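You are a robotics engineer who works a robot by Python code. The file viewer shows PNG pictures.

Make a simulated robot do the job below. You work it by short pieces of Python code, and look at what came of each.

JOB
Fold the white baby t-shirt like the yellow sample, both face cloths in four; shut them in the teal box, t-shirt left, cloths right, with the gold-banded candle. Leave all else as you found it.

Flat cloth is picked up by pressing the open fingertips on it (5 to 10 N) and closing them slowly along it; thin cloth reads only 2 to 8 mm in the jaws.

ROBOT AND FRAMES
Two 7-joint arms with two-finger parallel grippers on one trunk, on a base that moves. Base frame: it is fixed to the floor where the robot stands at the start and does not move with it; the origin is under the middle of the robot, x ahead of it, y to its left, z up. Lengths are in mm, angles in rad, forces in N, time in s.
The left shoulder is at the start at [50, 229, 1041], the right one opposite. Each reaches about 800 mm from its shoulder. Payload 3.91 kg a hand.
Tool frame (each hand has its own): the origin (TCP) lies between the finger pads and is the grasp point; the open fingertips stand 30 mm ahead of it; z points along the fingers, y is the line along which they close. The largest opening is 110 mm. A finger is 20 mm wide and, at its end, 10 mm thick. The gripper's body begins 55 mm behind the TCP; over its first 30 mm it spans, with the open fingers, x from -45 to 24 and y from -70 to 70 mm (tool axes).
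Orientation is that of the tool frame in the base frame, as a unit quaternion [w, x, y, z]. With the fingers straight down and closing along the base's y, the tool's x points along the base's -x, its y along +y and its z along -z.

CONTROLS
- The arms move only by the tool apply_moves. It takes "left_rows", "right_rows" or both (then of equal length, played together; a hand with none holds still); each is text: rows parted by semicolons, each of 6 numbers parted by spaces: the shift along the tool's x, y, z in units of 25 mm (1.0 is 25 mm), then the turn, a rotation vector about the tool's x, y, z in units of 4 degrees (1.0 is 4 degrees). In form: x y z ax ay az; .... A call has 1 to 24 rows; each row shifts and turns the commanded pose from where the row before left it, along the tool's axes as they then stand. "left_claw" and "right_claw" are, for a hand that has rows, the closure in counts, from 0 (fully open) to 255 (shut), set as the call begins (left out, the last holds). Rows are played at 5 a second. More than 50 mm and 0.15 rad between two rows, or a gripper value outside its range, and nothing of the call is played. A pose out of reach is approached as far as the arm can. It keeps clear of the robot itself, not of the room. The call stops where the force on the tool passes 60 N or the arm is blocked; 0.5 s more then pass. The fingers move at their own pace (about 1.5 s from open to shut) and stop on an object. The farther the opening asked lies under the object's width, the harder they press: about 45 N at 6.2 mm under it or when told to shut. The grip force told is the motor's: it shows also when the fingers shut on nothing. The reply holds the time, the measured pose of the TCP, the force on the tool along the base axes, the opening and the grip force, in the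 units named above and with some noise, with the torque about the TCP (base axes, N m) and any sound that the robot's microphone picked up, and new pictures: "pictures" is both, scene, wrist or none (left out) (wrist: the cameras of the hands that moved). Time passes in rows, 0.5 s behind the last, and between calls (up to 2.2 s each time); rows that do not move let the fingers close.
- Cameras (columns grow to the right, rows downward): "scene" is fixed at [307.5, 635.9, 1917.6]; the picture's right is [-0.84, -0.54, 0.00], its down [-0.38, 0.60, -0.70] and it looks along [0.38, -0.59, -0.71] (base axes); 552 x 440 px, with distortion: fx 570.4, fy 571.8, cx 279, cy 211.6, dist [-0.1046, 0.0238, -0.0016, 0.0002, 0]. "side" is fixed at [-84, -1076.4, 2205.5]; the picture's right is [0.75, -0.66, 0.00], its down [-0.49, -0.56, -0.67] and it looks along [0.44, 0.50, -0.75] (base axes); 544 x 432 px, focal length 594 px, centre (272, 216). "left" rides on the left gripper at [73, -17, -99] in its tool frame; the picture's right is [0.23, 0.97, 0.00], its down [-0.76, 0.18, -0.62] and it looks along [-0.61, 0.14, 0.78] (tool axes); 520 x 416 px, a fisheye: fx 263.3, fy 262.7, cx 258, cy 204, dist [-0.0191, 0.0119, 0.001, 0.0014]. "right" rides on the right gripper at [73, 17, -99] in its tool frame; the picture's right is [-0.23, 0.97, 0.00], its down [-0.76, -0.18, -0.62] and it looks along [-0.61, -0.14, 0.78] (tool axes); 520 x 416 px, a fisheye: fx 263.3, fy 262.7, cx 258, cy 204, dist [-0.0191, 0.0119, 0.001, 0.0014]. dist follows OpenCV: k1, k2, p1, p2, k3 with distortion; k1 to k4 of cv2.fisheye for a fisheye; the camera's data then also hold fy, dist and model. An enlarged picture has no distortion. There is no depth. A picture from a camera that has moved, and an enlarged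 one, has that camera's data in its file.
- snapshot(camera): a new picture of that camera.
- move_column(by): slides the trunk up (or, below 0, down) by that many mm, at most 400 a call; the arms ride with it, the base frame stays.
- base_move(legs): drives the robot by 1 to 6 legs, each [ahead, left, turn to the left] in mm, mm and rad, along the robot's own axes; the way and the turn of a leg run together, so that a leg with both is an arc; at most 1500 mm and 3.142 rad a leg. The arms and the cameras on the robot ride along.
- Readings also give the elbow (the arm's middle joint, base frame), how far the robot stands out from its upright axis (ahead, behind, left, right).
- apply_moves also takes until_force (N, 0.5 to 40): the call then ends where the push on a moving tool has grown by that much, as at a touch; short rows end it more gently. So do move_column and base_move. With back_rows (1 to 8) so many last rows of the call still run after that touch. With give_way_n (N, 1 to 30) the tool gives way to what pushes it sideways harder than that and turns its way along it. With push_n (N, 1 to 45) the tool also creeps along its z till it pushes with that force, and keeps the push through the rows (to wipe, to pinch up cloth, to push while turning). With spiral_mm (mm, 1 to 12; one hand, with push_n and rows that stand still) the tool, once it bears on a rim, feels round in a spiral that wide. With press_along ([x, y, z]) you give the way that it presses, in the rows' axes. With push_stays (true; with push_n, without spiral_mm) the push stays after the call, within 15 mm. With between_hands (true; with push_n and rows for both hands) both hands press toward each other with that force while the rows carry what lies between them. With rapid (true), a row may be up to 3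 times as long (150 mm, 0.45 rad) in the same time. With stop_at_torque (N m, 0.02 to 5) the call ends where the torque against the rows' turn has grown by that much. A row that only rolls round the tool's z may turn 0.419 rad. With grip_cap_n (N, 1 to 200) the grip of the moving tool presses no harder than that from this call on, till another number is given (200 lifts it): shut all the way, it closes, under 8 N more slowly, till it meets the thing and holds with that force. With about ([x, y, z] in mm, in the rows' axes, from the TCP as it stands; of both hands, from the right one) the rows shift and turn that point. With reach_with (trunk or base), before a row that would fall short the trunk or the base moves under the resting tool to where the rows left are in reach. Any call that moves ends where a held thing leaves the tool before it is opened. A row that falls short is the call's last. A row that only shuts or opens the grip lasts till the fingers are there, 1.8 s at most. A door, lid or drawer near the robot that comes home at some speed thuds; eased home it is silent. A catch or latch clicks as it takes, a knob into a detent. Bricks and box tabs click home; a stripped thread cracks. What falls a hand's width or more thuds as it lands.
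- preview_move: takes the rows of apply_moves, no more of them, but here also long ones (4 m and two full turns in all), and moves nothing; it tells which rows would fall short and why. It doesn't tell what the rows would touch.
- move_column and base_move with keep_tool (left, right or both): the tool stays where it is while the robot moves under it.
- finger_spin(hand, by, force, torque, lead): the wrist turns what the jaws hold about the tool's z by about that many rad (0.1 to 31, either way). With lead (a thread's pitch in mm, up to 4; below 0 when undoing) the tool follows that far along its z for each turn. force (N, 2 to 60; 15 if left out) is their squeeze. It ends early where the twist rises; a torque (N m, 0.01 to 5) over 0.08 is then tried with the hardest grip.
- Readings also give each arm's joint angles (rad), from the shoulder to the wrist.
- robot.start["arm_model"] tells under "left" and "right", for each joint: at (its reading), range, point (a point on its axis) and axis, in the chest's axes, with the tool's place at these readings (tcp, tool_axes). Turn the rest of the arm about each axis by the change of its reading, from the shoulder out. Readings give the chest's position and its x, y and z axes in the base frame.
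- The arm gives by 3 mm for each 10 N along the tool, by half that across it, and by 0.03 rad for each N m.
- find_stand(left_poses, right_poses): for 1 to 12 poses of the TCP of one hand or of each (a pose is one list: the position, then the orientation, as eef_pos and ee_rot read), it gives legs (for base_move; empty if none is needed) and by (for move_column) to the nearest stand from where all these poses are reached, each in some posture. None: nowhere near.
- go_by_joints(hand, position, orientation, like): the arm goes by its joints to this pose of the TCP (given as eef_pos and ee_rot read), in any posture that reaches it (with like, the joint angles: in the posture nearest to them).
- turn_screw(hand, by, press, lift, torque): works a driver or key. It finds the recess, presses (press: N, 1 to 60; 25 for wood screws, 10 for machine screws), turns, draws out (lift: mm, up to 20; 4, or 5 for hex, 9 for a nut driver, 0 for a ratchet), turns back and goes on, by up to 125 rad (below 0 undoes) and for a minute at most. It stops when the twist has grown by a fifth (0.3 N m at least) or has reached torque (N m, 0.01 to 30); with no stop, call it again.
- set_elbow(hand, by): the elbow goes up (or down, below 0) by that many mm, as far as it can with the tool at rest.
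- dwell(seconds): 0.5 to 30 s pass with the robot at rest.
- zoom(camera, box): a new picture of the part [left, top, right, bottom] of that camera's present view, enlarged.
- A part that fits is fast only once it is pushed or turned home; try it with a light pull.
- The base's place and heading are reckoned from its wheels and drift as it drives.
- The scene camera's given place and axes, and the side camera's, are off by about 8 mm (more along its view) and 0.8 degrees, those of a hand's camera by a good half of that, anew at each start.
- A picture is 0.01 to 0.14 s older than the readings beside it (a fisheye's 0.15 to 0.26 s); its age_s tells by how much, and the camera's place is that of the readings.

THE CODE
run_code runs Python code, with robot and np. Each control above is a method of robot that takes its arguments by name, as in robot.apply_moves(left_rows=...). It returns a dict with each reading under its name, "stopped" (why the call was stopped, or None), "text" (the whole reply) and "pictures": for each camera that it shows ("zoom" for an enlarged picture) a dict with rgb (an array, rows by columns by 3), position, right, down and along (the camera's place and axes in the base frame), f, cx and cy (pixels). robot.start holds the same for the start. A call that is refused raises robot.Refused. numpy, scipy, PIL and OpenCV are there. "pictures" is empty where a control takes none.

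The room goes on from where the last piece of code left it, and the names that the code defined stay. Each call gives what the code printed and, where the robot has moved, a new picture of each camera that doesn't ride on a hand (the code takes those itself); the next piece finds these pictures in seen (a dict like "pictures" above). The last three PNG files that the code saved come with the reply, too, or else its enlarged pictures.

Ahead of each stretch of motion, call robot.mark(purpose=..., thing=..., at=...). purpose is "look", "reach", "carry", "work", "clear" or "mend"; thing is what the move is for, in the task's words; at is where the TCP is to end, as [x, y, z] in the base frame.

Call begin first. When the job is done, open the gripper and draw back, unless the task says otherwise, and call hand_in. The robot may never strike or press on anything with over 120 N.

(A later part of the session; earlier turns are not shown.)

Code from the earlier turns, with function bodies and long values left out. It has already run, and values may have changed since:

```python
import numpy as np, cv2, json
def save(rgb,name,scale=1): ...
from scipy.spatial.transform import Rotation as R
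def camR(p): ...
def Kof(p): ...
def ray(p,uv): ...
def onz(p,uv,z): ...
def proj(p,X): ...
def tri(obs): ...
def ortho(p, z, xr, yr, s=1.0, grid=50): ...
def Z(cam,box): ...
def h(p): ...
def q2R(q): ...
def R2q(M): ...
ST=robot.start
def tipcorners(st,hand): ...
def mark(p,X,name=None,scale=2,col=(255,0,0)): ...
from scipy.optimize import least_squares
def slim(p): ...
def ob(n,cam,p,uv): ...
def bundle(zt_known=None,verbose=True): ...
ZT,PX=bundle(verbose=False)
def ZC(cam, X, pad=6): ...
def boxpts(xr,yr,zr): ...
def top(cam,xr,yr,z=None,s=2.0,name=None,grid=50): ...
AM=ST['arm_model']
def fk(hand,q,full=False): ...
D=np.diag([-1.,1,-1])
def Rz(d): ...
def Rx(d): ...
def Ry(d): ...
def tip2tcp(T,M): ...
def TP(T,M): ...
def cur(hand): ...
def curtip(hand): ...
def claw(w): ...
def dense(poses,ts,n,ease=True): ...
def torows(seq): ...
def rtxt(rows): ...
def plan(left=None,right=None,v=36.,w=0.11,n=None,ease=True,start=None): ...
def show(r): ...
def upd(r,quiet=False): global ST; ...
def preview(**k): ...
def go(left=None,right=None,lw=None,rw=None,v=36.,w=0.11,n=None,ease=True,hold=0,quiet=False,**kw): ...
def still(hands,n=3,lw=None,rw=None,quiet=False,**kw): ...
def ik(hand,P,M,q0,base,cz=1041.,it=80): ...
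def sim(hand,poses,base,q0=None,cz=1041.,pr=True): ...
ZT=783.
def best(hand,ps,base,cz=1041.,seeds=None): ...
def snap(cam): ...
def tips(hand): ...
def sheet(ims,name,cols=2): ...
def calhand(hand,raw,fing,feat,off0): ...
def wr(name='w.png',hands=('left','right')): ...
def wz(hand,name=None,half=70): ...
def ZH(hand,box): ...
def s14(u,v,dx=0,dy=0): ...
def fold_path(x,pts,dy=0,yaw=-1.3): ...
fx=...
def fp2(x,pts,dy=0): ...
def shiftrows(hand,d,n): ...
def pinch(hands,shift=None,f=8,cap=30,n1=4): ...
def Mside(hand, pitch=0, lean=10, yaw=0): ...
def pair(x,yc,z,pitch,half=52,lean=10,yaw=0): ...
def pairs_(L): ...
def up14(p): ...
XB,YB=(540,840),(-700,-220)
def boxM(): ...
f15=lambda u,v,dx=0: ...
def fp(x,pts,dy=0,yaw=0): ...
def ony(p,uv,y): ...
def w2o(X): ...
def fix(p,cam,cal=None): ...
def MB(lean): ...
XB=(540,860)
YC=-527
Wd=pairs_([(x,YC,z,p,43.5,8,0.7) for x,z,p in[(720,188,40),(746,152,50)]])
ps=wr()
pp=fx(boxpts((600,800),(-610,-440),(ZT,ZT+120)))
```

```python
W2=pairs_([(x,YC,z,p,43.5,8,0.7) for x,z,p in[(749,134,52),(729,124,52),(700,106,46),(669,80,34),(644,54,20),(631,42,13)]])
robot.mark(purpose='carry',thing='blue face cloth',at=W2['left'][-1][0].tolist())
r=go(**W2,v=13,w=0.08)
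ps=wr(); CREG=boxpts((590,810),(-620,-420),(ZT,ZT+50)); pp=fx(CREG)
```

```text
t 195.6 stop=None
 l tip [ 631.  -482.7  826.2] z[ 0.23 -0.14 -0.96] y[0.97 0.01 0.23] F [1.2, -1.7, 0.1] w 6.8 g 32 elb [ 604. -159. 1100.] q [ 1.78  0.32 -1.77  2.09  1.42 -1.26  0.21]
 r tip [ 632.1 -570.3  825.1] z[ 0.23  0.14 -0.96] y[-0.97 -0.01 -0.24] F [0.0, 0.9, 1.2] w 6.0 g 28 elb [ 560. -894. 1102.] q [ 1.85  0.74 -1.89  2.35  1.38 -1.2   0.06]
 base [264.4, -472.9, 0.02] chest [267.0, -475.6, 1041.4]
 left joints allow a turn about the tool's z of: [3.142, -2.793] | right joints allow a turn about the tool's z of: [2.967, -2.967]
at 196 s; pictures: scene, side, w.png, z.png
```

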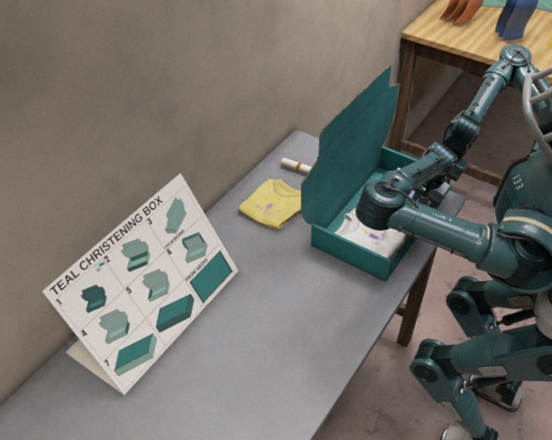

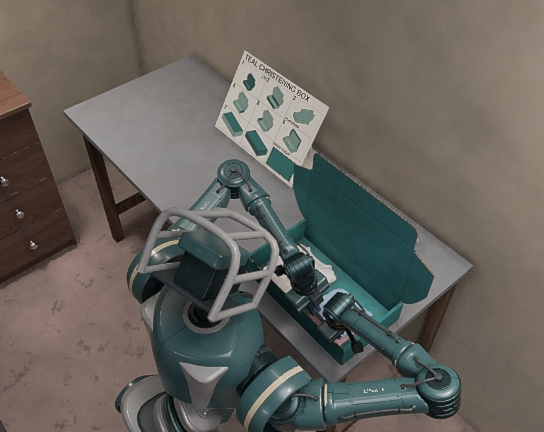

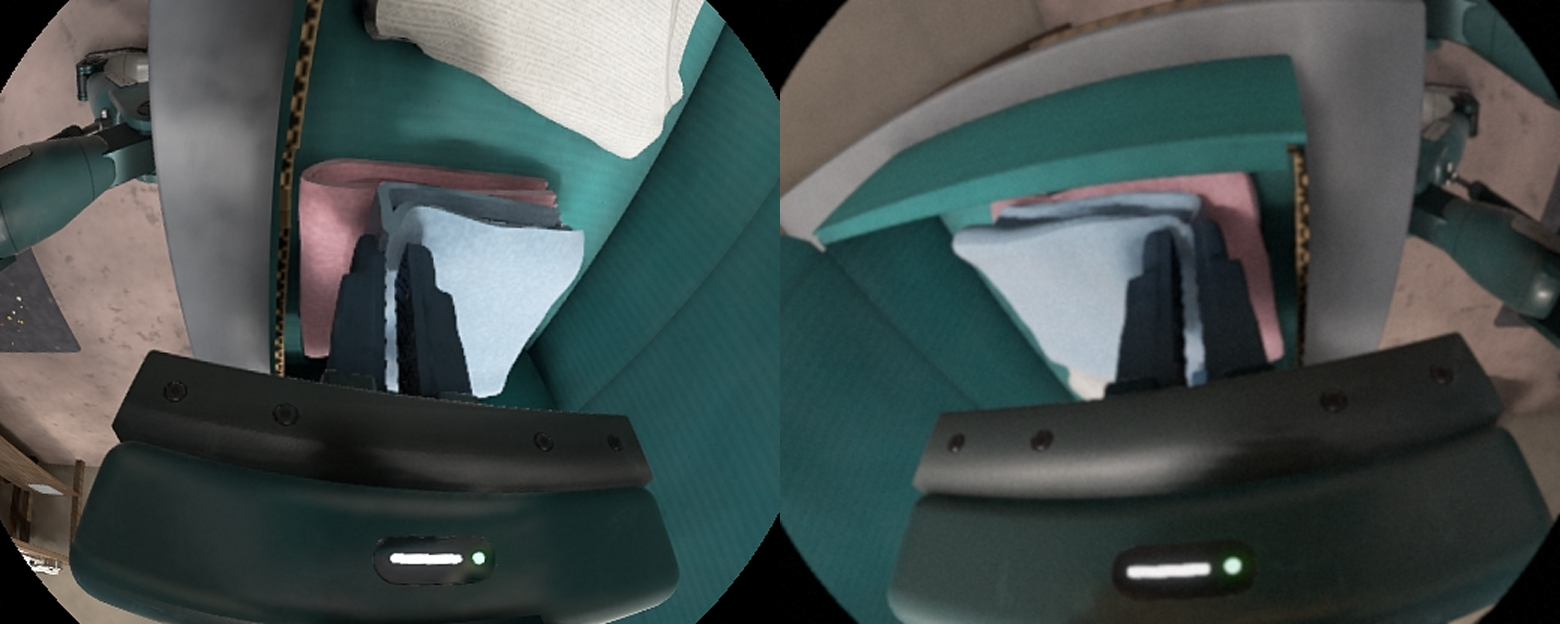

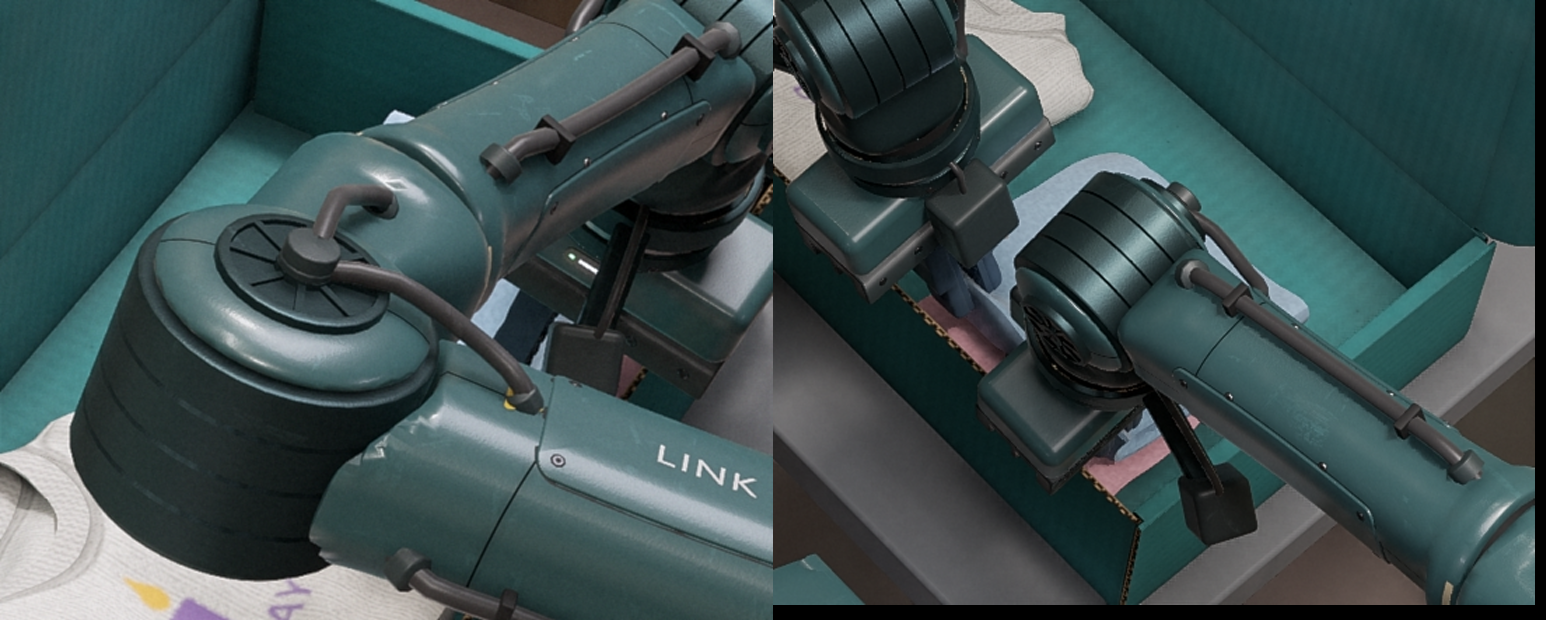

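```python
print('pink front-left',onz(ps['left'],f15(301,180),800),'front-right',onz(ps['right'],f15(1253,178,780),803), tri([(ps['left'],f15(304,354)),(ps['right'],f15(1253,178,780))]))
print('wall top',onz(ps['left'],f15(289,190),861),onz(ps['right'],f15(1301,200,780),861))
print('blue far',onz(ps['left'],f15(583,232),825),onz(ps['right'],f15(955,235,780),825))
```

```text
pink front-left [ 595.81377184 -465.17911569  800.        ] front-right [ 604.38385786 -583.49371695  803.        ] (array([ 605.83542743, -581.49405352,  799.74493648]), [1.2, 1.2])
wall top [ 588.45356255 -433.43788778  861.        ] [ 589.598262   -610.83384247  861.        ]
blue far [ 718.06860834 -458.48665539  825.        ] [ 739.08640991 -585.77603813  825.        ]
at 196 s; pictures: none, as the robot has not moved
```

```python
W3=pairs_([(x,YC,z,p,43.5,8,0.7) for x,z,p in[(631,37,15),(639,35,18),(649,35,22)]])
robot.mark(purpose='carry',thing='both face cloths',at=W3['left'][-1][0].tolist())
r=go(**W3,v=8,w=0.05)
ps=wr(); pp=fx(CREG)
```

```text
t 196.9 stop=None
 l tip [ 646.8 -483.6  817.8] z[ 0.36 -0.14 -0.92] y[0.93 0.01 0.37] F [-1.3, -2.3, 2.1] w 6.8 g 30 elb [ 606. -166. 1103.] q [ 1.79  0.3  -1.84  2.13  1.23 -1.25  0.31]
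 r tip [ 648.5 -570.5  818.1] z[ 0.36  0.14 -0.92] y[-0.93 -0.01 -0.37] F [-2.3, 1.5, 2.3] w 6.0 g 27 elb [ 562. -893. 1096.] q [ 1.82  0.74 -1.93  2.39  1.16 -1.21  0.16]
 base [264.3, -472.9, 0.02] chest [266.4, -475.6, 1041.8]
 left joints allow a turn about the tool's z of: [3.491, -3.142] | right joints allow a turn about the tool's z of: [2.967, -3.491]
at 197 s; pictures: scene, side, w.png, z.png
```

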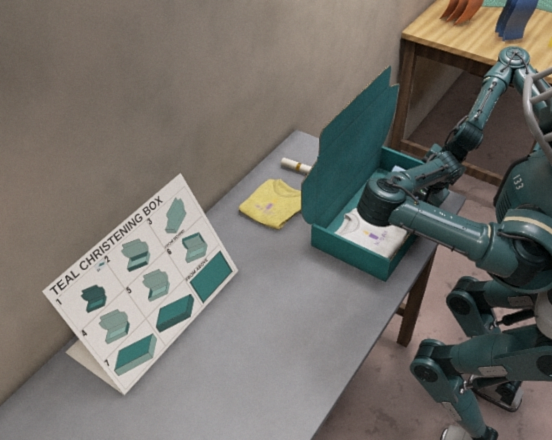

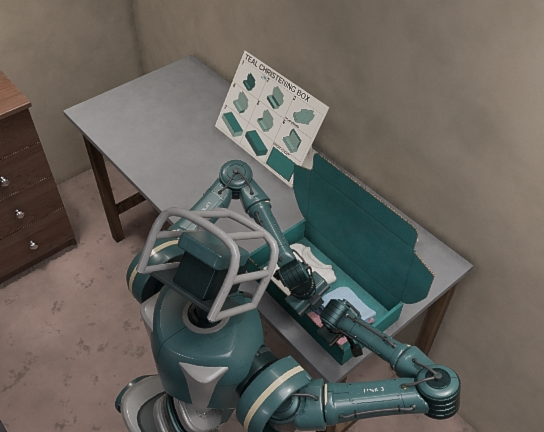

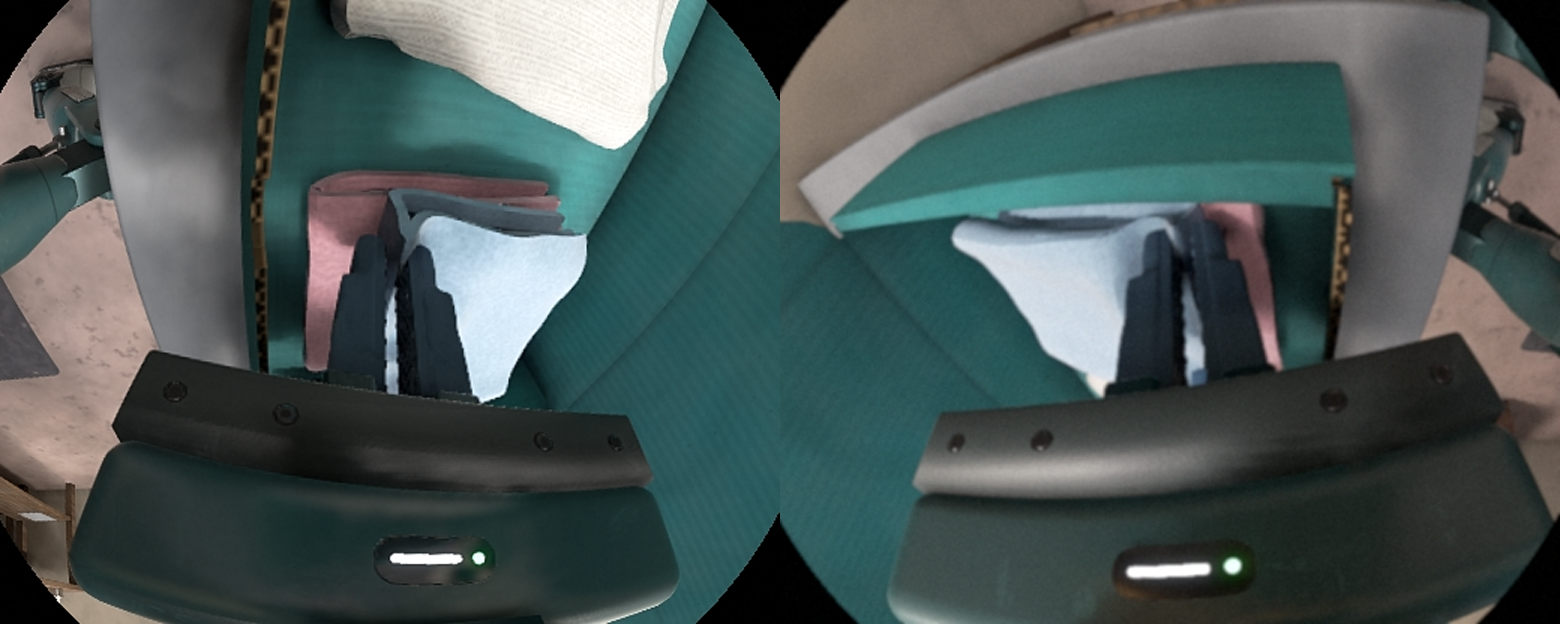

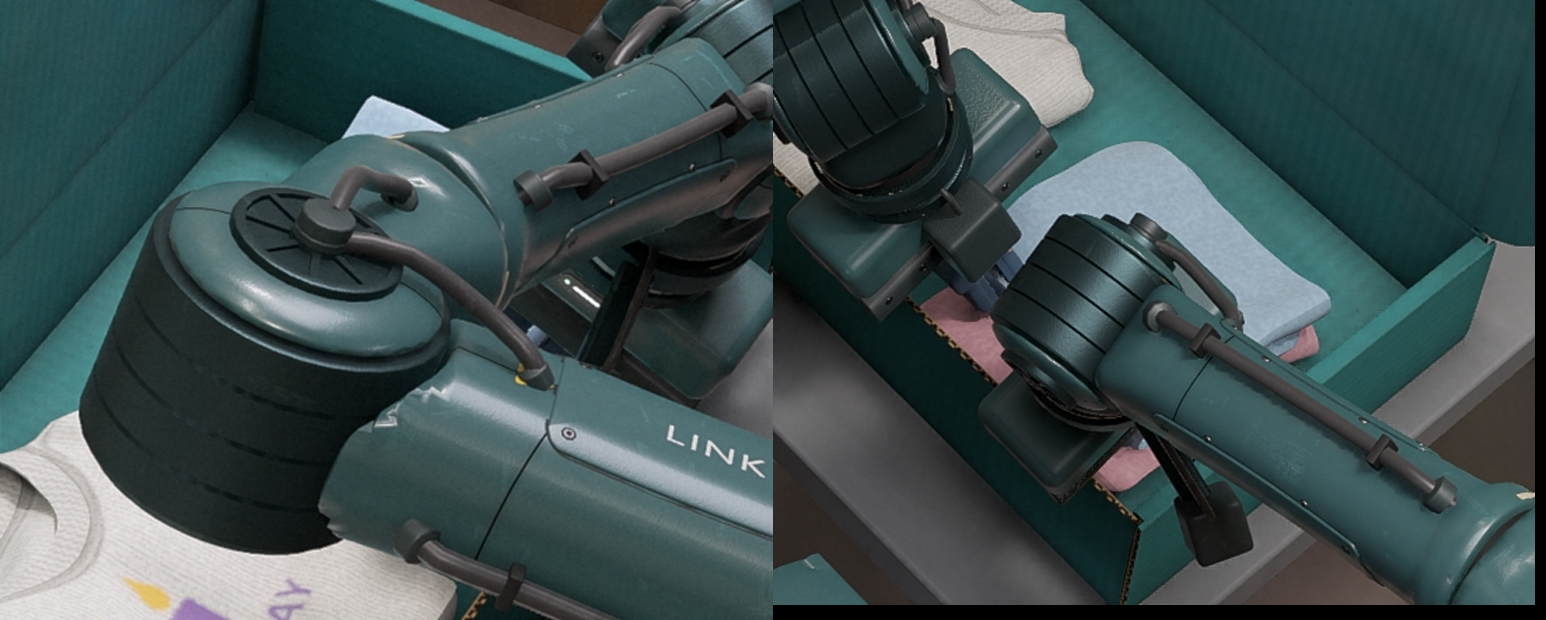

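```python
Wr=pairs_([(x,YC,z,p,44,8,0.7) for x,z,p in[(646,42,22),(641,50,19),(630,61,13),(620,82,6),(616,128,0)]])
robot.mark(purpose='clear',thing='blue face cloth',at=Wr['left'][-1][0].tolist())
r=go(**Wr,lw=20,rw=20,v=14,w=0.08)
ps=wr(); pp=fx(CREG)
sheet([ortho(p,ZT+38,(570,820),(-640,-400),2.1) for p in(ps['left'],ps['right'],pp[1])],'a.png',cols=3)
```

```text
t 198.9 stop=None
 l tip [ 615.7 -482.7  910.2] z[ 0.   -0.14 -0.99] y[1.   0.01 0.  ] F [0.2, -0.7, 0.2] w 20.0 g 0 elb [ 594. -153. 1130.] q [ 1.87  0.35 -1.59  1.94  1.86 -1.41  0.01]
 r tip [ 618.  -571.4  911. ] z[-0.    0.14 -0.99] y[-1.   -0.01  0.  ] F [-0.5, -0.4, -0.1] w 20.0 g 0 elb [ 546. -896. 1138.] q [ 2.    0.75 -1.73  2.18  1.92 -1.37 -0.17]
 base [264.3, -472.9, 0.02] chest [266.8, -475.7, 1041.8]
 left joints allow a turn about the tool's z of: [2.967, -3.665] | right joints allow a turn about the tool's z of: [3.665, -2.793]
at 199 s; pictures: scene, side, w.png, z.png, a.png
```

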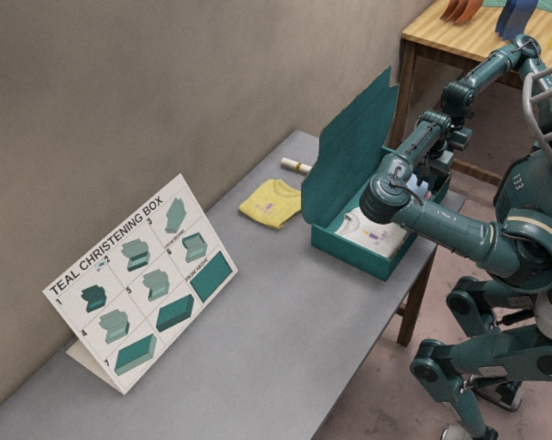

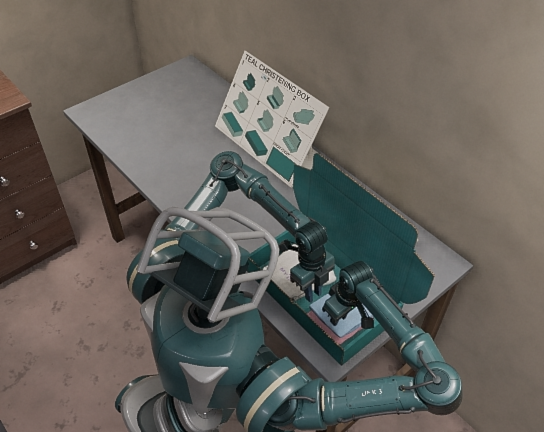

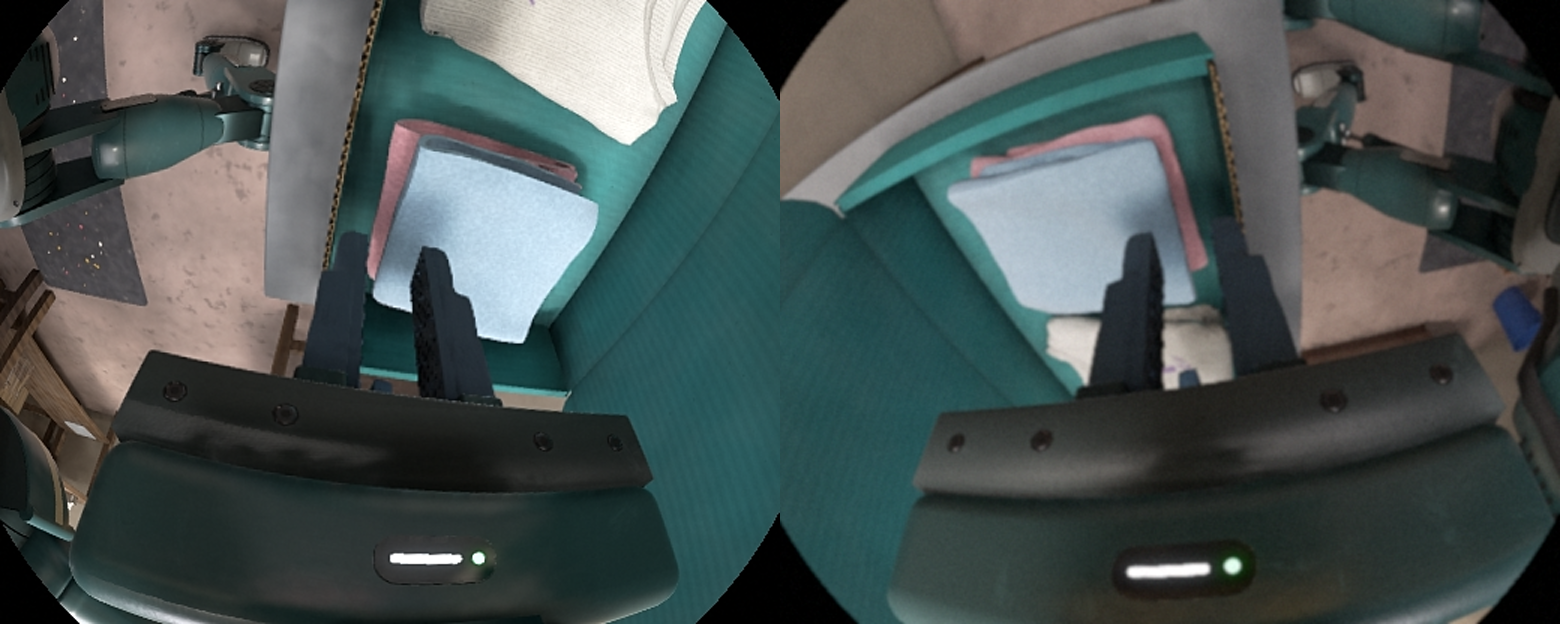

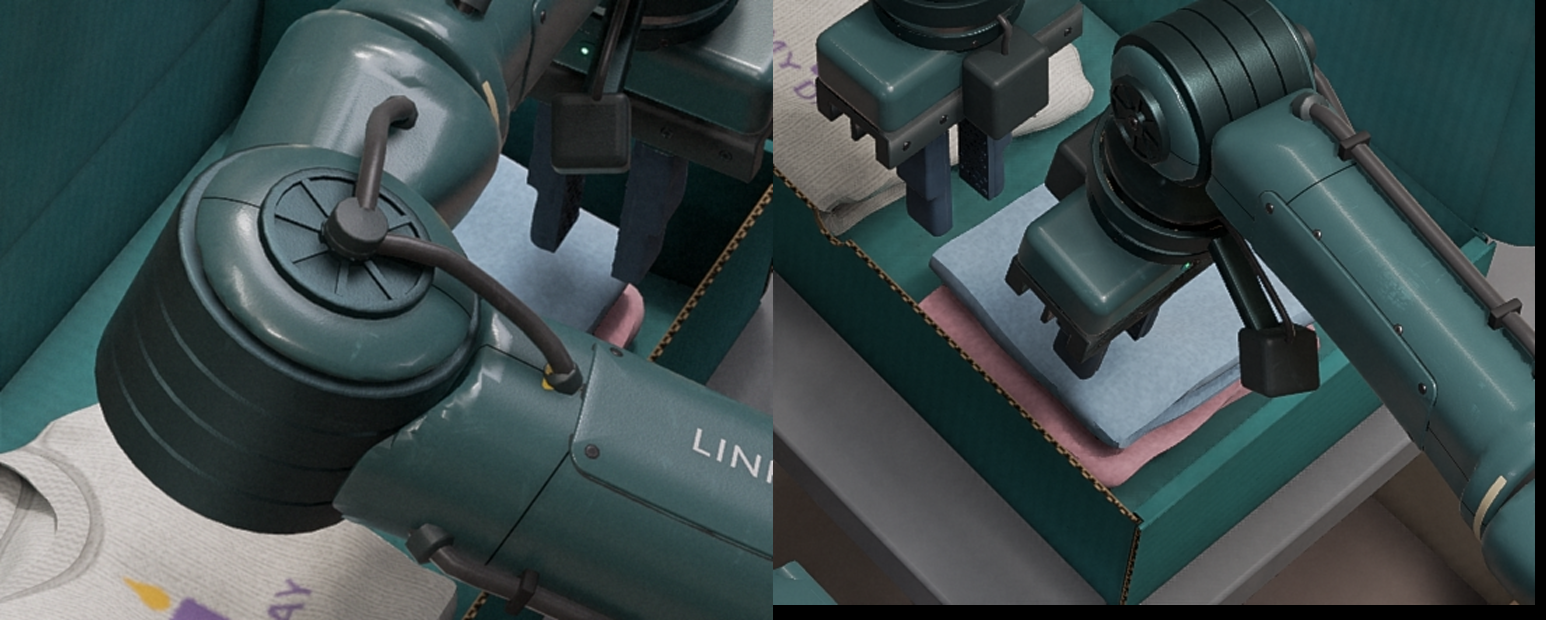

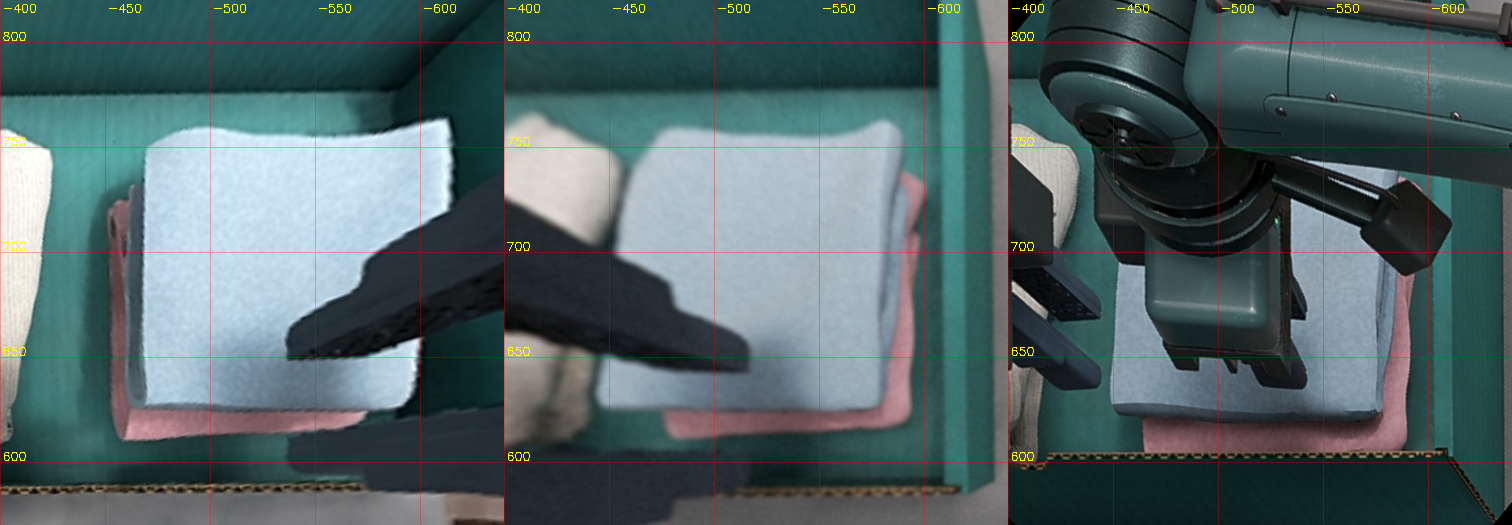

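```python
def iksw(hand,P,M,base,q0,elbz=None,cz=1041.):
    lo,hi=np.array(AM[hand]['range']).T
    Rb=Rz(np.degrees(base[2])); o=np.array([base[0],base[1],cz]); p=Rb.T@(P-o); m=Rb.T@M
    def res(q):
        pp,mm,pts,_=fk(hand,q,True)
        r=np.r_[(pp-p),300*R.from_matrix(mm@m.T).as_rotvec(),0.3*(q-q0)]
        return np.r_[r,0.1*(pts[3][2]+cz-elbz)] if elbz is not None else r
    s=least_squares(res,np.clip(q0,lo+.03,hi-.03),bounds=(lo+.02,hi-.02))
    pp,mm,pts,_=fk(hand,s.x,True)
    return s.x,np.linalg.norm(pp-p),pts@Rb.T+o
C0,C1=w2o([878,-513,797]),w2o([1047,-500,797]); print(C0,C1,'leg',w2o([555,-630,0]),'table corner',w2o([507,-667,0]),w2o([1100,-680,0]),'flap',w2o(PX['flR']))
FE=w2o(PX['flR'])
def segd(a,b,c):
    t=np.clip((c-a)@(b-a)/((b-a)@(b-a)),0,1); return np.linalg.norm(a+t*(b-a)-c)
qR=np.array([2.2,0.5,-1.8,1.8,1.9,-1.3,1.5])
for B in [(590,-985,np.radians(70)),(560,-985,np.radians(75)),(600,-1000,np.radians(65))]:
    Rb=Rz(np.degrees(B[2])); o=np.array([B[0],B[1],0])
    print('base',B,'knee corners',np.round(o+Rb@[240,200,0]),np.round(o+Rb@[240,90,0]))
    for nm,ps_,ez in [('drive',TP(o+Rb@[480,-190,ZT+150],Rz(10)@D),1200),('pre',TP([950,-478,ZT+70],Rz(6)@D),1130),('grasp',TP([950,-475,ZT+5],Rz(6)@D),1100)]:
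        q,e,pts=iksw('right',ps_[0],ps_[1],B,qR,ez)
        print('  ',nm,np.round(ps_[0]),'e %.0f'%e,'elb',np.round(pts[3]),'flap dist %.0f'%min(segd(pts[3][:2],pts[5][:2],FE[:2]),segd(pts[1][:2],pts[3][:2],FE[:2])),np.round(q,2))
```

```text
[ 895.61995885 -478.85802763  797.        ] [1064.09602803 -460.26194968  797.        ] leg [ 576.67669498 -606.50282552    0.        ] table corner [ 529.92982621 -645.07393207    0.        ] [1123.03482158 -638.40576409    0.        ] flap [ 809.52386537 -678.0984255  1049.72480059]
base (590, -985, np.float64(1.2217304763960306)) knee corners [ 484. -691.    0.] [ 588. -729.    0.]
   drive [ 933. -599.  963.] e 0 elb [1047. -873. 1200.] flap dist 144 [ 2.26  0.6  -2.19  1.64  2.12 -1.38  1.85]
   pre [ 950. -478.  883.] e 0 elb [ 990. -770. 1130.] flap dist 166 [ 1.91  0.29 -2.19  1.    2.13 -1.34  1.66]
   grasp [ 950. -475.  818.] e 0 elb [ 986. -759. 1100.] flap dist 165 [ 1.81  0.26 -2.25  0.98  2.13 -1.22  1.65]
base (560, -985, np.float64(1.3089969389957472)) knee corners [ 429. -701.    0.] [ 535. -730.    0.]
   drive [ 868. -571.  963.] e 0 elb [1006. -833. 1200.] flap dist 102 [ 2.26  0.6  -2.19  1.64  2.12 -1.38  1.94]
   pre [ 950. -478.  883.] e 0 elb [ 989. -771. 1130.] flap dist 165 [ 1.93  0.48 -2.19  1.09  2.07 -1.35  1.66]
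   grasp [ 950. -475.  818.] e 0 elb [ 986. -759. 1100.] flap dist 165 [ 1.82  0.46 -2.23  1.07  2.05 -1.23  1.65]
base (600, -1000, np.float64(1.1344640137963142)) knee corners [ 520. -698.    0.] [ 620. -744.    0.]
   drive [ 975. -645.  963.] e 0 elb [1065. -928. 1200.] flap dist 169 [ 2.26  0.6  -2.19  1.64  2.12 -1.38  1.76]
   pre [ 950. -478.  883.] e 0 elb [ 933. -773. 1130.] flap dist 129 [ 1.91 -0.04 -2.54  0.7   2.57 -1.32  1.45]
   grasp [ 950. -475.  818.] e 0 elb [ 934. -763. 1092.] flap dist 129 [ 1.79 -0.05 -2.55  0.66  2.53 -1.23  1.45]
at 199 s; pictures: none, as the robot has not moved
```

```python
import inspect
print(ST['text'])
a=robot.snapshot(camera='scene'); b=robot.snapshot(camera='side')
from PIL import Image
im=Image.new('RGB',(1100*3//2,440*3//2))
pa=a['pictures']['scene']['rgb']; pb=b['pictures']['side']['rgb']
im.paste(Image.fromarray(pa).resize((828,660),Image.LANCZOS),(0,0)); im.paste(Image.fromarray(pb).resize((816,648),Image.LANCZOS),(830,0)); im.save('o.png')
```

```text
t: 198.9
left_eef_pos: [615.9, -478.3, 940.4]
left_ee_rot: [0.049, 0.701, 0.71, -0.047]
left_wrist_force: [0.2, -0.7, 0.2]
left_ft_torque: [0.09, 0.03, -0.02]
left_gripper_width: 20.0
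left_finger_force: 0.0
left_joint angles: [1.873, 0.347, -1.59, 1.943, 1.862, -1.41, 0.007]
left_elbow: [593.8, -153.1, 1130.0]
right_eef_pos: [611.6, -575.4, 937.9]
right_ee_rot: [-0.05, 0.709, -0.702, -0.051]
right_wrist_force: [-0.5, -0.4, -0.1]
right_ft_torque: [0.06, -0.07, -0.03]
right_gripper_width: 20.0
right_finger_force: 0.0
right_joint angles: [1.997, 0.75, -1.73, 2.178, 1.925, -1.367, -0.171]
right_elbow: [545.9, -896.1, 1138.0]
left joints allow a turn about the tool's z of: [2.967, -3.665]
right joints allow a turn about the tool's z of: [3.665, -2.793]
trunk travel left (down, up): [-262.0, 241.0]
robot x, y, heading: [264.3, -472.9, 0.02]
stands out: [400.0, 300.0, 370.0, 490.0]
chest position: [266.8, -475.7, 1041.8]
chest axes: [[0.9997, 0.0225, 0.0001], [-0.0225, 0.9997, 0.0], [-0.0001, 0.0, 1.0]]
at 199 s; pictures: o.png
```

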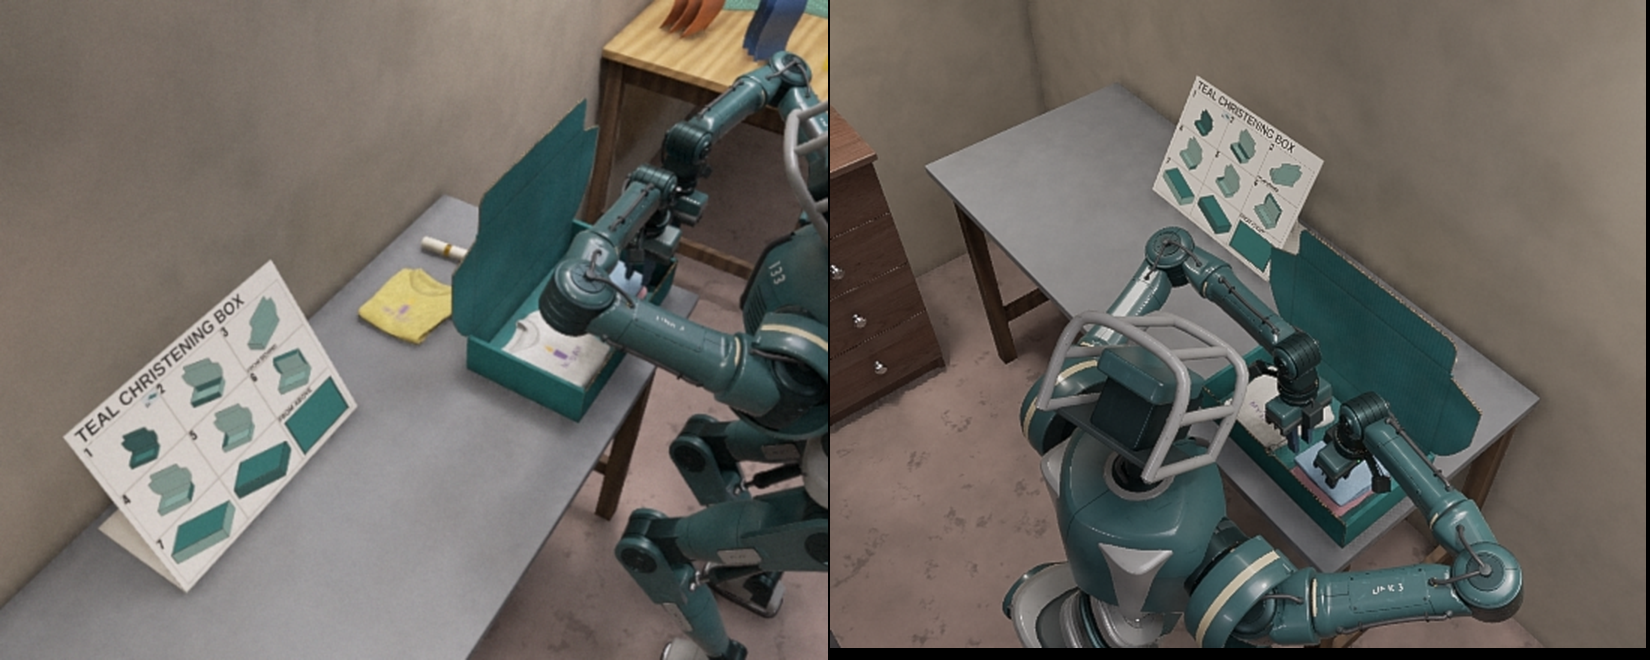

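```python
B0=np.array(ST['robot x, y, heading'],float); print(B0)
def relpose(b,x,y,z,M):
    Rb=Rz(np.degrees(b[2])); t=Rb@np.array([x,y,0.])+np.array([b[0],b[1],z]); return TP(t,Rb@M)
# obstacle points of the standing lid (odom)
ys=np.linspace(-678,-171,40); zs=np.linspace(861,1143,25)
LID=np.array([[809,y,z] for y in ys for z in zs if (z<=1075 or -612<y<-240)])
def armpts(hand,q,base,cz=1041.):
    p,m,pts,_=fk(hand,q,True); Rb=Rz(np.degrees(base[2])); o=np.array([base[0],base[1],cz])
    P=Rb@p+o; M=Rb@m; pts=pts@Rb.T+o
    sh,el,wr_=pts[1],pts[3],pts[5]
    S=[(sh+(el-sh)*t,65) for t in np.linspace(0,1,6)]+[(el+(wr_-el)*t,55) for t in np.linspace(0,1,6)]
    S+=[(P+M@np.array([0,0,-130.]),50),(P+M@np.array([0,45,-70.]),30),(P+M@np.array([0,-45,-70.]),30),(P+M@np.array([73,0,-99.]),35),(P+M@np.array([0,0,15.]),30)]
    return S,el,P+30*M[:,2]
def clear(hand,q,base,cz=1041.,extra=None):
    S,el,tip=armpts(hand,q,base,cz)
    if extra: S=S+extra
    dl=min(np.linalg.norm(LID-c,axis=1).min()-r for c,r in S); dw=min(1125-c[0]-r for c,r in S)
    return dl,dw,el,tip
def legs_path(b,legs,n=10):
    out=[]; b=np.array(b,float)
    for a,l,t in legs:
        for i in range(n):
            h_=b[2]+t/n/2; b=b+np.array([(a*np.cos(h_)-l*np.sin(h_))/n,(a*np.sin(h_)+l*np.cos(h_))/n,t/n]); out.append(b.copy())
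    return out
def leg_to(b,g):
    t=g[2]-b[2]; d=np.array(g[:2])-b[:2]; hm=b[2]+t/2; k=1 if abs(t)<1e-6 else (t/2)/np.sin(t/2)
    return [float(k*(d[0]*np.cos(hm)+d[1]*np.sin(hm))),float(k*(-d[0]*np.sin(hm)+d[1]*np.cos(hm))),float(t)]
for (x,y) in [(440,-215),(460,-190),(470,-230)]:
    qR=sim('right',[relpose(B0,x,y,950,Rz(105)@D)],B0)
    for G in [(590,-985,np.radians(70)),(560,-985,np.radians(70)),(550,-985,np.radians(75))]:
        print('  ',G,np.round(clear('right',qR,G)[:2]),np.round(clear('right',qR,G)[2]),np.round(clear('right',qR,G)[3]))
        for yaw in (186,):
            q=sim('right',[TP(np.array([965,-600,950.]),Rz(yaw)@D),TP(np.array([975,-470,880.]),Rz(yaw)@D),TP(np.array([975,-470,790.]),Rz(yaw)@D)],G,qR,pr=False)
            p,m=fk('right',q); print('      grasp',np.round(clear('right',q,G)[:2]),np.round(clear('right',q,G)[2]),np.round(clear('right',q,G)[3]),np.round(q,2))
```

```text
[ 2.643e+02 -4.729e+02  2.000e-02]
r [ 709. -679.  950.] err 0/0 0.00 margin 0.34(j5) elb [ 524. -914. 1135.] wr [ 709. -679. 1170.] [ 2.02  0.84 -1.74  1.8   1.9  -1.67 -0.88]
   (590, -985, np.float64(1.2217304763960306)) [ 88. -35.] [1095. -902. 1135.] [ 943. -645.  950.]
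      grasp [111.  42.] [1006. -766. 1050.] [ 975. -470.  790.] [ 1.62  0.35 -1.82  0.89  1.75 -1.42 -1.5 ]
   (560, -985, np.float64(1.2217304763960306)) [60. -5.] [1065. -902. 1135.] [ 913. -645.  950.]
      grasp [111.  42.] [ 979. -768. 1048.] [ 975. -470.  790.] [ 1.61  0.36 -1.81  0.8   1.75 -1.43 -1.6 ]
   (550, -985, np.float64(1.3089969389957472)) [15. 14.] [1046. -858. 1135.] [ 872. -616.  950.]
      grasp [111.  42.] [ 994. -767. 1052.] [ 975. -470.  790.] [ 1.63  0.54 -1.83  0.95  1.74 -1.42 -1.55]
r [ 728. -654.  950.] err 0/0 0.00 margin 0.36(j5) elb [ 545. -890. 1140.] wr [ 728. -654. 1170.] [ 2.    0.74 -1.74  1.71  1.9  -1.65 -0.88]
   (590, -985, np.float64(1.2217304763960306)) [ 66. -20.] [1080. -874. 1140.] [ 926. -618.  950.]
      grasp [111.  42.] [1006. -766. 1051.] [ 975. -470.  790.] [ 1.62  0.35 -1.82  0.89  1.75 -1.42 -1.5 ]
   (560, -985, np.float64(1.2217304763960306)) [38. 10.] [1050. -874. 1140.] [ 896. -618.  950.]
      grasp [111.  42.] [ 979. -768. 1048.] [ 975. -470.  790.] [ 1.61  0.36 -1.81  0.8   1.76 -1.43 -1.6 ]
   (550, -985, np.float64(1.3089969389957472)) [-6. 31.] [1029. -832. 1140.] [ 853. -590.  950.]
      grasp [111.  42.] [ 994. -767. 1052.] [ 975. -470.  790.] [ 1.63  0.54 -1.83  0.95  1.75 -1.42 -1.55]
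r [ 739. -693.  950.] err 0/0 0.00 margin 0.33(j5) elb [ 531. -908. 1133.] wr [ 739. -693. 1170.] [ 2.    0.81 -1.76  1.67  1.88 -1.67 -0.99]
   (590, -985, np.float64(1.2217304763960306)) [107. -32.] [1092. -893. 1133.] [ 967. -622.  950.]
      grasp [111.  42.] [1006. -766. 1051.] [ 975. -470.  790.] [ 1.62  0.35 -1.82  0.89  1.75 -1.42 -1.5 ]
   (560, -985, np.float64(1.2217304763960306)) [78. -2.] [1062. -893. 1133.] [ 937. -622.  950.]
      grasp [111.  42.] [ 979. -768. 1048.] [ 975. -470.  790.] [ 1.61  0.36 -1.81  0.8   1.76 -1.43 -1.6 ]
   (550, -985, np.float64(1.3089969389957472)) [34. 18.] [1042. -849. 1133.] [ 894. -591.  950.]
      grasp [111.  42.] [ 994. -767. 1052.] [ 975. -470.  790.] [ 1.63  0.54 -1.83  0.95  1.75 -1.42 -1.55]
at 199 s; pictures: none, as the robot has not moved
```

```python
qR0=sim('right',[relpose(B0,465,-220,950,Rz(112)@D)],B0)
qL0=sim('left',[relpose(B0,340,190,950,Rz(-90)@D)],B0)
P,M=relpose(B0,465,-220,950,Rz(112)@D)
def knees(b):
    Rb=Rz(np.degrees(b[2]))[:2,:2]
    K=np.array([[x,y] for x in np.linspace(0,250,8) for y in (-205,-145,-85,85,145,205)])@Rb.T+b[:2]
    leg=np.array([577,-606.]); return np.abs(K-leg).max(1).min()-25
for ez in (1135,1190,1220,1250):
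    q,e,pts=iksw('right',P,M,B0,qR0,ez); lo,hi=np.array(AM['right']['range']).T
    print(ez,np.round(q,2),round(e,1),np.round(pts[3]),'margin',np.minimum(q-lo,hi-q).min().round(2))
    for mid,G in [((280,-860,0.06),(565,-985,np.radians(70))),((270,-800,0.02),(565,-985,np.radians(70)))]:
        legs=[leg_to(B0,mid),leg_to(np.array(mid),G)]
        pth=legs_path(B0,legs,16)
        c=np.array([clear('right',q,b)[:2]+clear('left',qL0,b)[:2]+(knees(b),) for b in pth])
        print('   ',np.round(legs,2).tolist(),'min',c.min(0).round(),'at',c.argmin(0),np.round(pth[-1],2))
        qq=sim('right',[TP(np.array([965,-600,940.]),Rz(186)@D),TP(np.array([975,-470,880.]),Rz(186)@D),TP(np.array([975,-470,790.]),Rz(186)@D)],G,q,pr=False)
        print('      grasp',[np.round(v) for v in clear('right',qq,G)],np.round(qq,2))
```

```text
r [ 734. -684.  950.] err 0/0 0.00 margin 0.33(j5) elb [ 534. -905. 1133.] wr [ 734. -684. 1170.] [ 2.    0.8  -1.74  1.69  1.88 -1.67 -1.07]
l [ 600. -276.  950.] err 0/0 0.00 margin 0.30(j5) elb [ 488.   -2. 1122.] wr [ 600. -276. 1170.] [ 1.99  0.94 -1.57  2.17  1.97 -1.71 -0.31]
1135 [ 2.01  0.8  -1.75  1.69  1.89 -1.67 -1.08] 0.0 [ 533. -905. 1135.] margin 0.34
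    [[0.21, -387.44, 0.04], [162.71, -286.43, 1.16]] min [  5.  -5. 126. 442.  33.] at [ 0 31 15 15  3] [ 565.06 -985.03    1.22]
      grasp [np.float64(111.0), np.float64(42.0), array([ 984., -768., 1049.]), array([ 975., -470.,  790.])] [ 1.62  0.36 -1.82  0.82  1.76 -1.43 -1.58]
    [[-0.84, -327.15, 0.0], [140.64, -342.32, 1.2]] min [  5.  -5. 128. 444.  34.] at [ 0 31 15 15  1] [ 565.07 -985.04    1.22]
      grasp [np.float64(111.0), np.float64(42.0), array([ 984., -768., 1049.]), array([ 975., -470.,  790.])] [ 1.62  0.36 -1.82  0.82  1.76 -1.43 -1.58]
1190 [ 2.27  0.72 -2.13  1.69  2.07 -1.47 -1.16] 0.0 [ 516. -890. 1190.] margin 0.44
    [[0.21, -387.44, 0.04], [162.71, -286.43, 1.16]] min [  5.  16. 126. 442.  33.] at [ 0 31 15 15  3] [ 565.06 -985.03    1.22]
      grasp [np.float64(110.0), np.float64(42.0), array([ 974., -763., 1077.]), array([ 975., -470.,  790.])] [ 1.73  0.31 -2.13  0.82  2.04 -1.32 -1.62]
    [[-0.84, -327.15, 0.0], [140.64, -342.32, 1.2]] min [  5.  16. 128. 444.  34.] at [ 0 31 15 15  1] [ 565.07 -985.04    1.22]
      grasp [np.float64(110.0), np.float64(42.0), array([ 974., -763., 1077.]), array([ 975., -470.,  790.])] [ 1.73  0.31 -2.13  0.82  2.04 -1.32 -1.62]
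1220 [ 2.4   0.65 -2.32  1.69  2.19 -1.37 -1.23] 0.0 [ 506. -873. 1220.] margin 0.25
    [[0.21, -387.44, 0.04], [162.71, -286.43, 1.16]] min [  5.  35. 126. 442.  33.] at [ 0 31 15 15  3] [ 565.06 -985.03    1.22]
      grasp [np.float64(105.0), np.float64(42.0), array([ 965., -760., 1090.]), array([ 975., -470.,  790.])] [ 1.78  0.28 -2.29  0.82  2.19 -1.26 -1.65]
    [[-0.84, -327.15, 0.0], [140.64, -342.32, 1.2]] min [  5.  35. 128. 444.  34.] at [ 0 31 15 15  1] [ 565.07 -985.04    1.22]
      grasp [np.float64(105.0), np.float64(42.0), array([ 965., -760., 1090.]), array([ 975., -470.,  790.])] [ 1.78  0.28 -2.29  0.82  2.19 -1.26 -1.65]
1250 [ 2.51  0.55 -2.51  1.69  2.33 -1.26 -1.32] 0.0 [ 495. -848. 1250.] margin 0.06
    [[0.21, -387.44, 0.04], [162.71, -286.43, 1.16]] min [  5.  61. 126. 442.  33.] at [ 0 31 15 15  3] [ 565.06 -985.03    1.22]
      grasp [np.float64(94.0), np.float64(42.0), array([ 952., -754., 1105.]), array([ 975., -470.,  790.])] [ 1.83  0.22 -2.48  0.82  2.39 -1.2  -1.71]
    [[-0.84, -327.15, 0.0], [140.64, -342.32, 1.2]] min [  5.  61. 128. 444.  34.] at [ 0 31 15 15  1] [ 565.07 -985.04    1.22]
      grasp [np.float64(94.0), np.float64(42.0), array([ 952., -754., 1105.]), array([ 975., -470.,  790.])] [ 1.83  0.22 -2.48  0.82  2.39 -1.2  -1.71]
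at 199 s; pictures: none, as the robot has not moved
```

```python
res=[]
MID=np.array([262,-880,0.02])
for (x,y) in [(500,-180),(520,-200),(540,-200),(540,-230),(560,-220),(560,-250),(580,-240)]:
    qR=sim('right',[relpose(B0,x,y,950,Rz(112)@D)],B0,pr=False)
    for G in [(560,-985,70),(550,-985,70),(560,-970,65),(540,-975,72),(560,-995,75),(580,-1000,75),(540,-960,65)]:
        Gr=np.array([G[0],G[1],np.radians(G[2])])
        pth=legs_path(MID,[leg_to(MID,Gr)],12)
        c=np.array([clear('right',qR,b)[:2]+(knees(b),) for b in pth]).min(0)
        qq,e,er,pts=ik('right',*TP(np.array([975,-470,790.]),Rz(186)@D),qR,Gr,1041.)
        g=clear('right',qq,Gr)
        res.append((min(c[0],c[1],c[2],g[0],g[1]),x,y,G,c.round(),np.round(g[:2]),round(e),qq[3].round(2),clear('right',qR,Gr)[3].round()))
for r in sorted(res,key=lambda r:-r[0])[:14]: print(r[1:])
```

```text
(540, -200, (550, -985, 70), array([62., 47., 50.]), array([108.,  42.]), 0, np.float64(0.77), array([ 923., -546.,  950.]))
(540, -230, (540, -975, 72), array([65., 50., 51.]), array([111.,  42.]), 0, np.float64(0.9), array([ 926., -533.,  950.]))
(560, -220, (540, -975, 72), array([62., 48., 51.]), array([111.,  42.]), 0, np.float64(0.9), array([ 922., -510.,  950.]))
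(560, -220, (560, -995, 75), array([57., 47., 52.]), array([111.,  42.]), 0, np.float64(0.9), array([ 917., -511.,  950.]))
(540, -200, (540, -960, 65), array([88., 45., 41.]), array([103.,  42.]), 0, np.float64(0.77), array([ 949., -555.,  950.]))
(540, -230, (560, -995, 75), array([61., 39., 52.]), array([111.,  42.]), 0, np.float64(0.9), array([ 922., -533.,  950.]))
(540, -200, (540, -975, 72), array([37., 62., 51.]), array([111.,  42.]), 0, np.float64(0.9), array([ 897., -523.,  950.]))
(520, -200, (550, -985, 70), array([55., 37., 50.]), array([108.,  42.]), 0, np.float64(0.77), array([ 916., -565.,  950.]))
(500, -180, (540, -960, 65), array([54., 37., 41.]), array([103.,  42.]), 0, np.float64(0.77), array([ 914., -583.,  950.]))
(540, -200, (560, -985, 70), array([72., 37., 49.]), array([111.,  42.]), 0, np.float64(0.8), array([ 933., -546.,  950.]))
(520, -200, (540, -960, 65), array([80., 37., 41.]), array([103.,  42.]), 0, np.float64(0.77), array([ 941., -573.,  950.]))
(560, -220, (550, -985, 70), array([87., 36., 50.]), array([108.,  42.]), 0, np.float64(0.77), array([ 948., -534.,  950.]))
(540, -230, (550, -985, 70), array([90., 35., 50.]), array([108.,  42.]), 0, np.float64(0.77), array([ 951., -556.,  950.]))
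(560, -220, (580, -1000, 75), array([77., 34., 50.]), array([111.,  42.]), 0, np.float64(0.91), array([ 937., -516.,  950.]))
at 199 s; pictures: none, as the robot has not moved
```

```python
robot.mark(purpose='reach',thing='gold-banded candle',at=[975,-470,827])
r=robot.base_move(legs=[leg_to(B0,MID)]); upd(r)
B1=np.array(ST['robot x, y, heading'],float)
if not r['stopped']:
    LR=[relpose(B1,540,-205,950,Rz(116)@D)]; LL=[relpose(B1,340,190,950,Rz(-90)@D)]
    if 'every row' in preview(left=LL,right=LR):
        go(left=LL,right=LR,rw=64)
    print(ST['right_joint angles'],ST['right_elbow'])
```

```text
t 203.0 stop=None
 l tip [ 615.9 -890.4  909.6] z[ 0.   -0.14 -0.99] y[1.   0.02 0.  ] F [0.1, -0.1, -0.5] w 20.0 g 0 elb [ 593. -561. 1130.] q [ 1.87  0.35 -1.59  1.94  1.86 -1.41  0.01]
 r tip [ 617.9 -978.4  910.4] z[-0.    0.14 -0.99] y[-1.   -0.02  0.  ] F [-0.6, -0.2, 0.0] w 20.0 g 0 elb [  548. -1303.  1138.] q [ 2.    0.75 -1.73  2.18  1.92 -1.37 -0.17]
 base [269.0, -883.9, 0.026] chest [266.7, -884.4, 1041.6]
7 rows: every row is in reach
t 204.8 stop=None
 l tip [ 603.5 -685.   950. ] z[ 0. -0. -1.] y[1.   0.02 0.  ] F [0.3, -0.5, -0.5] w 20.0 g 0 elb [ 487. -412. 1120.] q [ 1.97  0.94 -1.56  2.16  1.96 -1.71 -0.32]
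 r tip [  813.8 -1075.7   950.6] z[-0.  0. -1.] y[-0.89 -0.46  0.  ] F [-0.4, -0.4, -0.3] w 63.6 g 0 elb [  577. -1266.  1132.] q [ 1.93  0.6  -1.74  1.34  1.85 -1.67 -1.3 ]
 base [269.0, -884.2, 0.026] chest [266.6, -884.9, 1041.4]
 left joints allow a turn about the tool's z of: [2.793, -3.665] | right joints allow a turn about the tool's z of: [4.538, -1.745]
[1.929, 0.604, -1.742, 1.342, 1.85, -1.672, -1.297] [577.0, -1266.2, 1131.9]
at 205 s; pictures: scene, side
```

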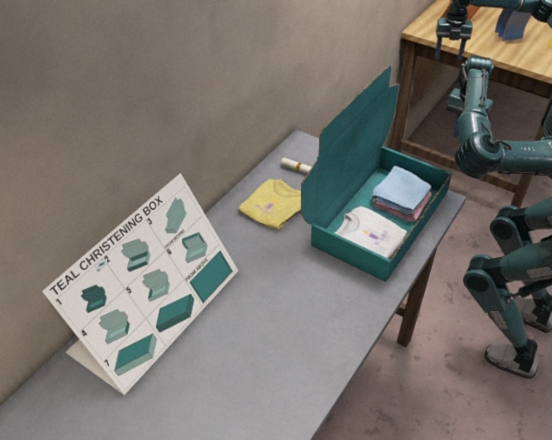

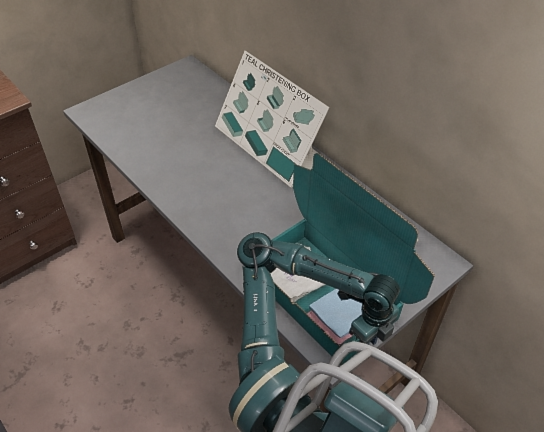

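```python
pz=ZC('scene',np.array([[589,-240,783],[589,-617,783],[809,-171,1050],[809,-678,1050],[809,-420,1150],[589,-240,861],[809,-617,861]]),8)
save(cv2.resize(pz['rgb'],None,fx=2,fy=2,interpolation=cv2.INTER_CUBIC),'a.png')
ims=[]
for hd in('right','left'):
    T=np.array(tips(hd)).reshape(-1,3); c=T.mean(0)
    p=ZC('scene',c+np.array([[-70,-70,-40],[70,70,120],[70,-70,0],[-70,70,0]]),0)
    im=cv2.resize(p['rgb'],None,fx=1.4,fy=1.4,interpolation=cv2.INTER_CUBIC).copy()
    for uv in proj(p,T): cv2.circle(im,(int(uv[0]*1.4),int(uv[1]*1.4)),4,(255,0,0),-1)
    ims.append(im)
sheet(ims,'b.png')
```

```text
at 205 s; pictures: a.png, b.png
```

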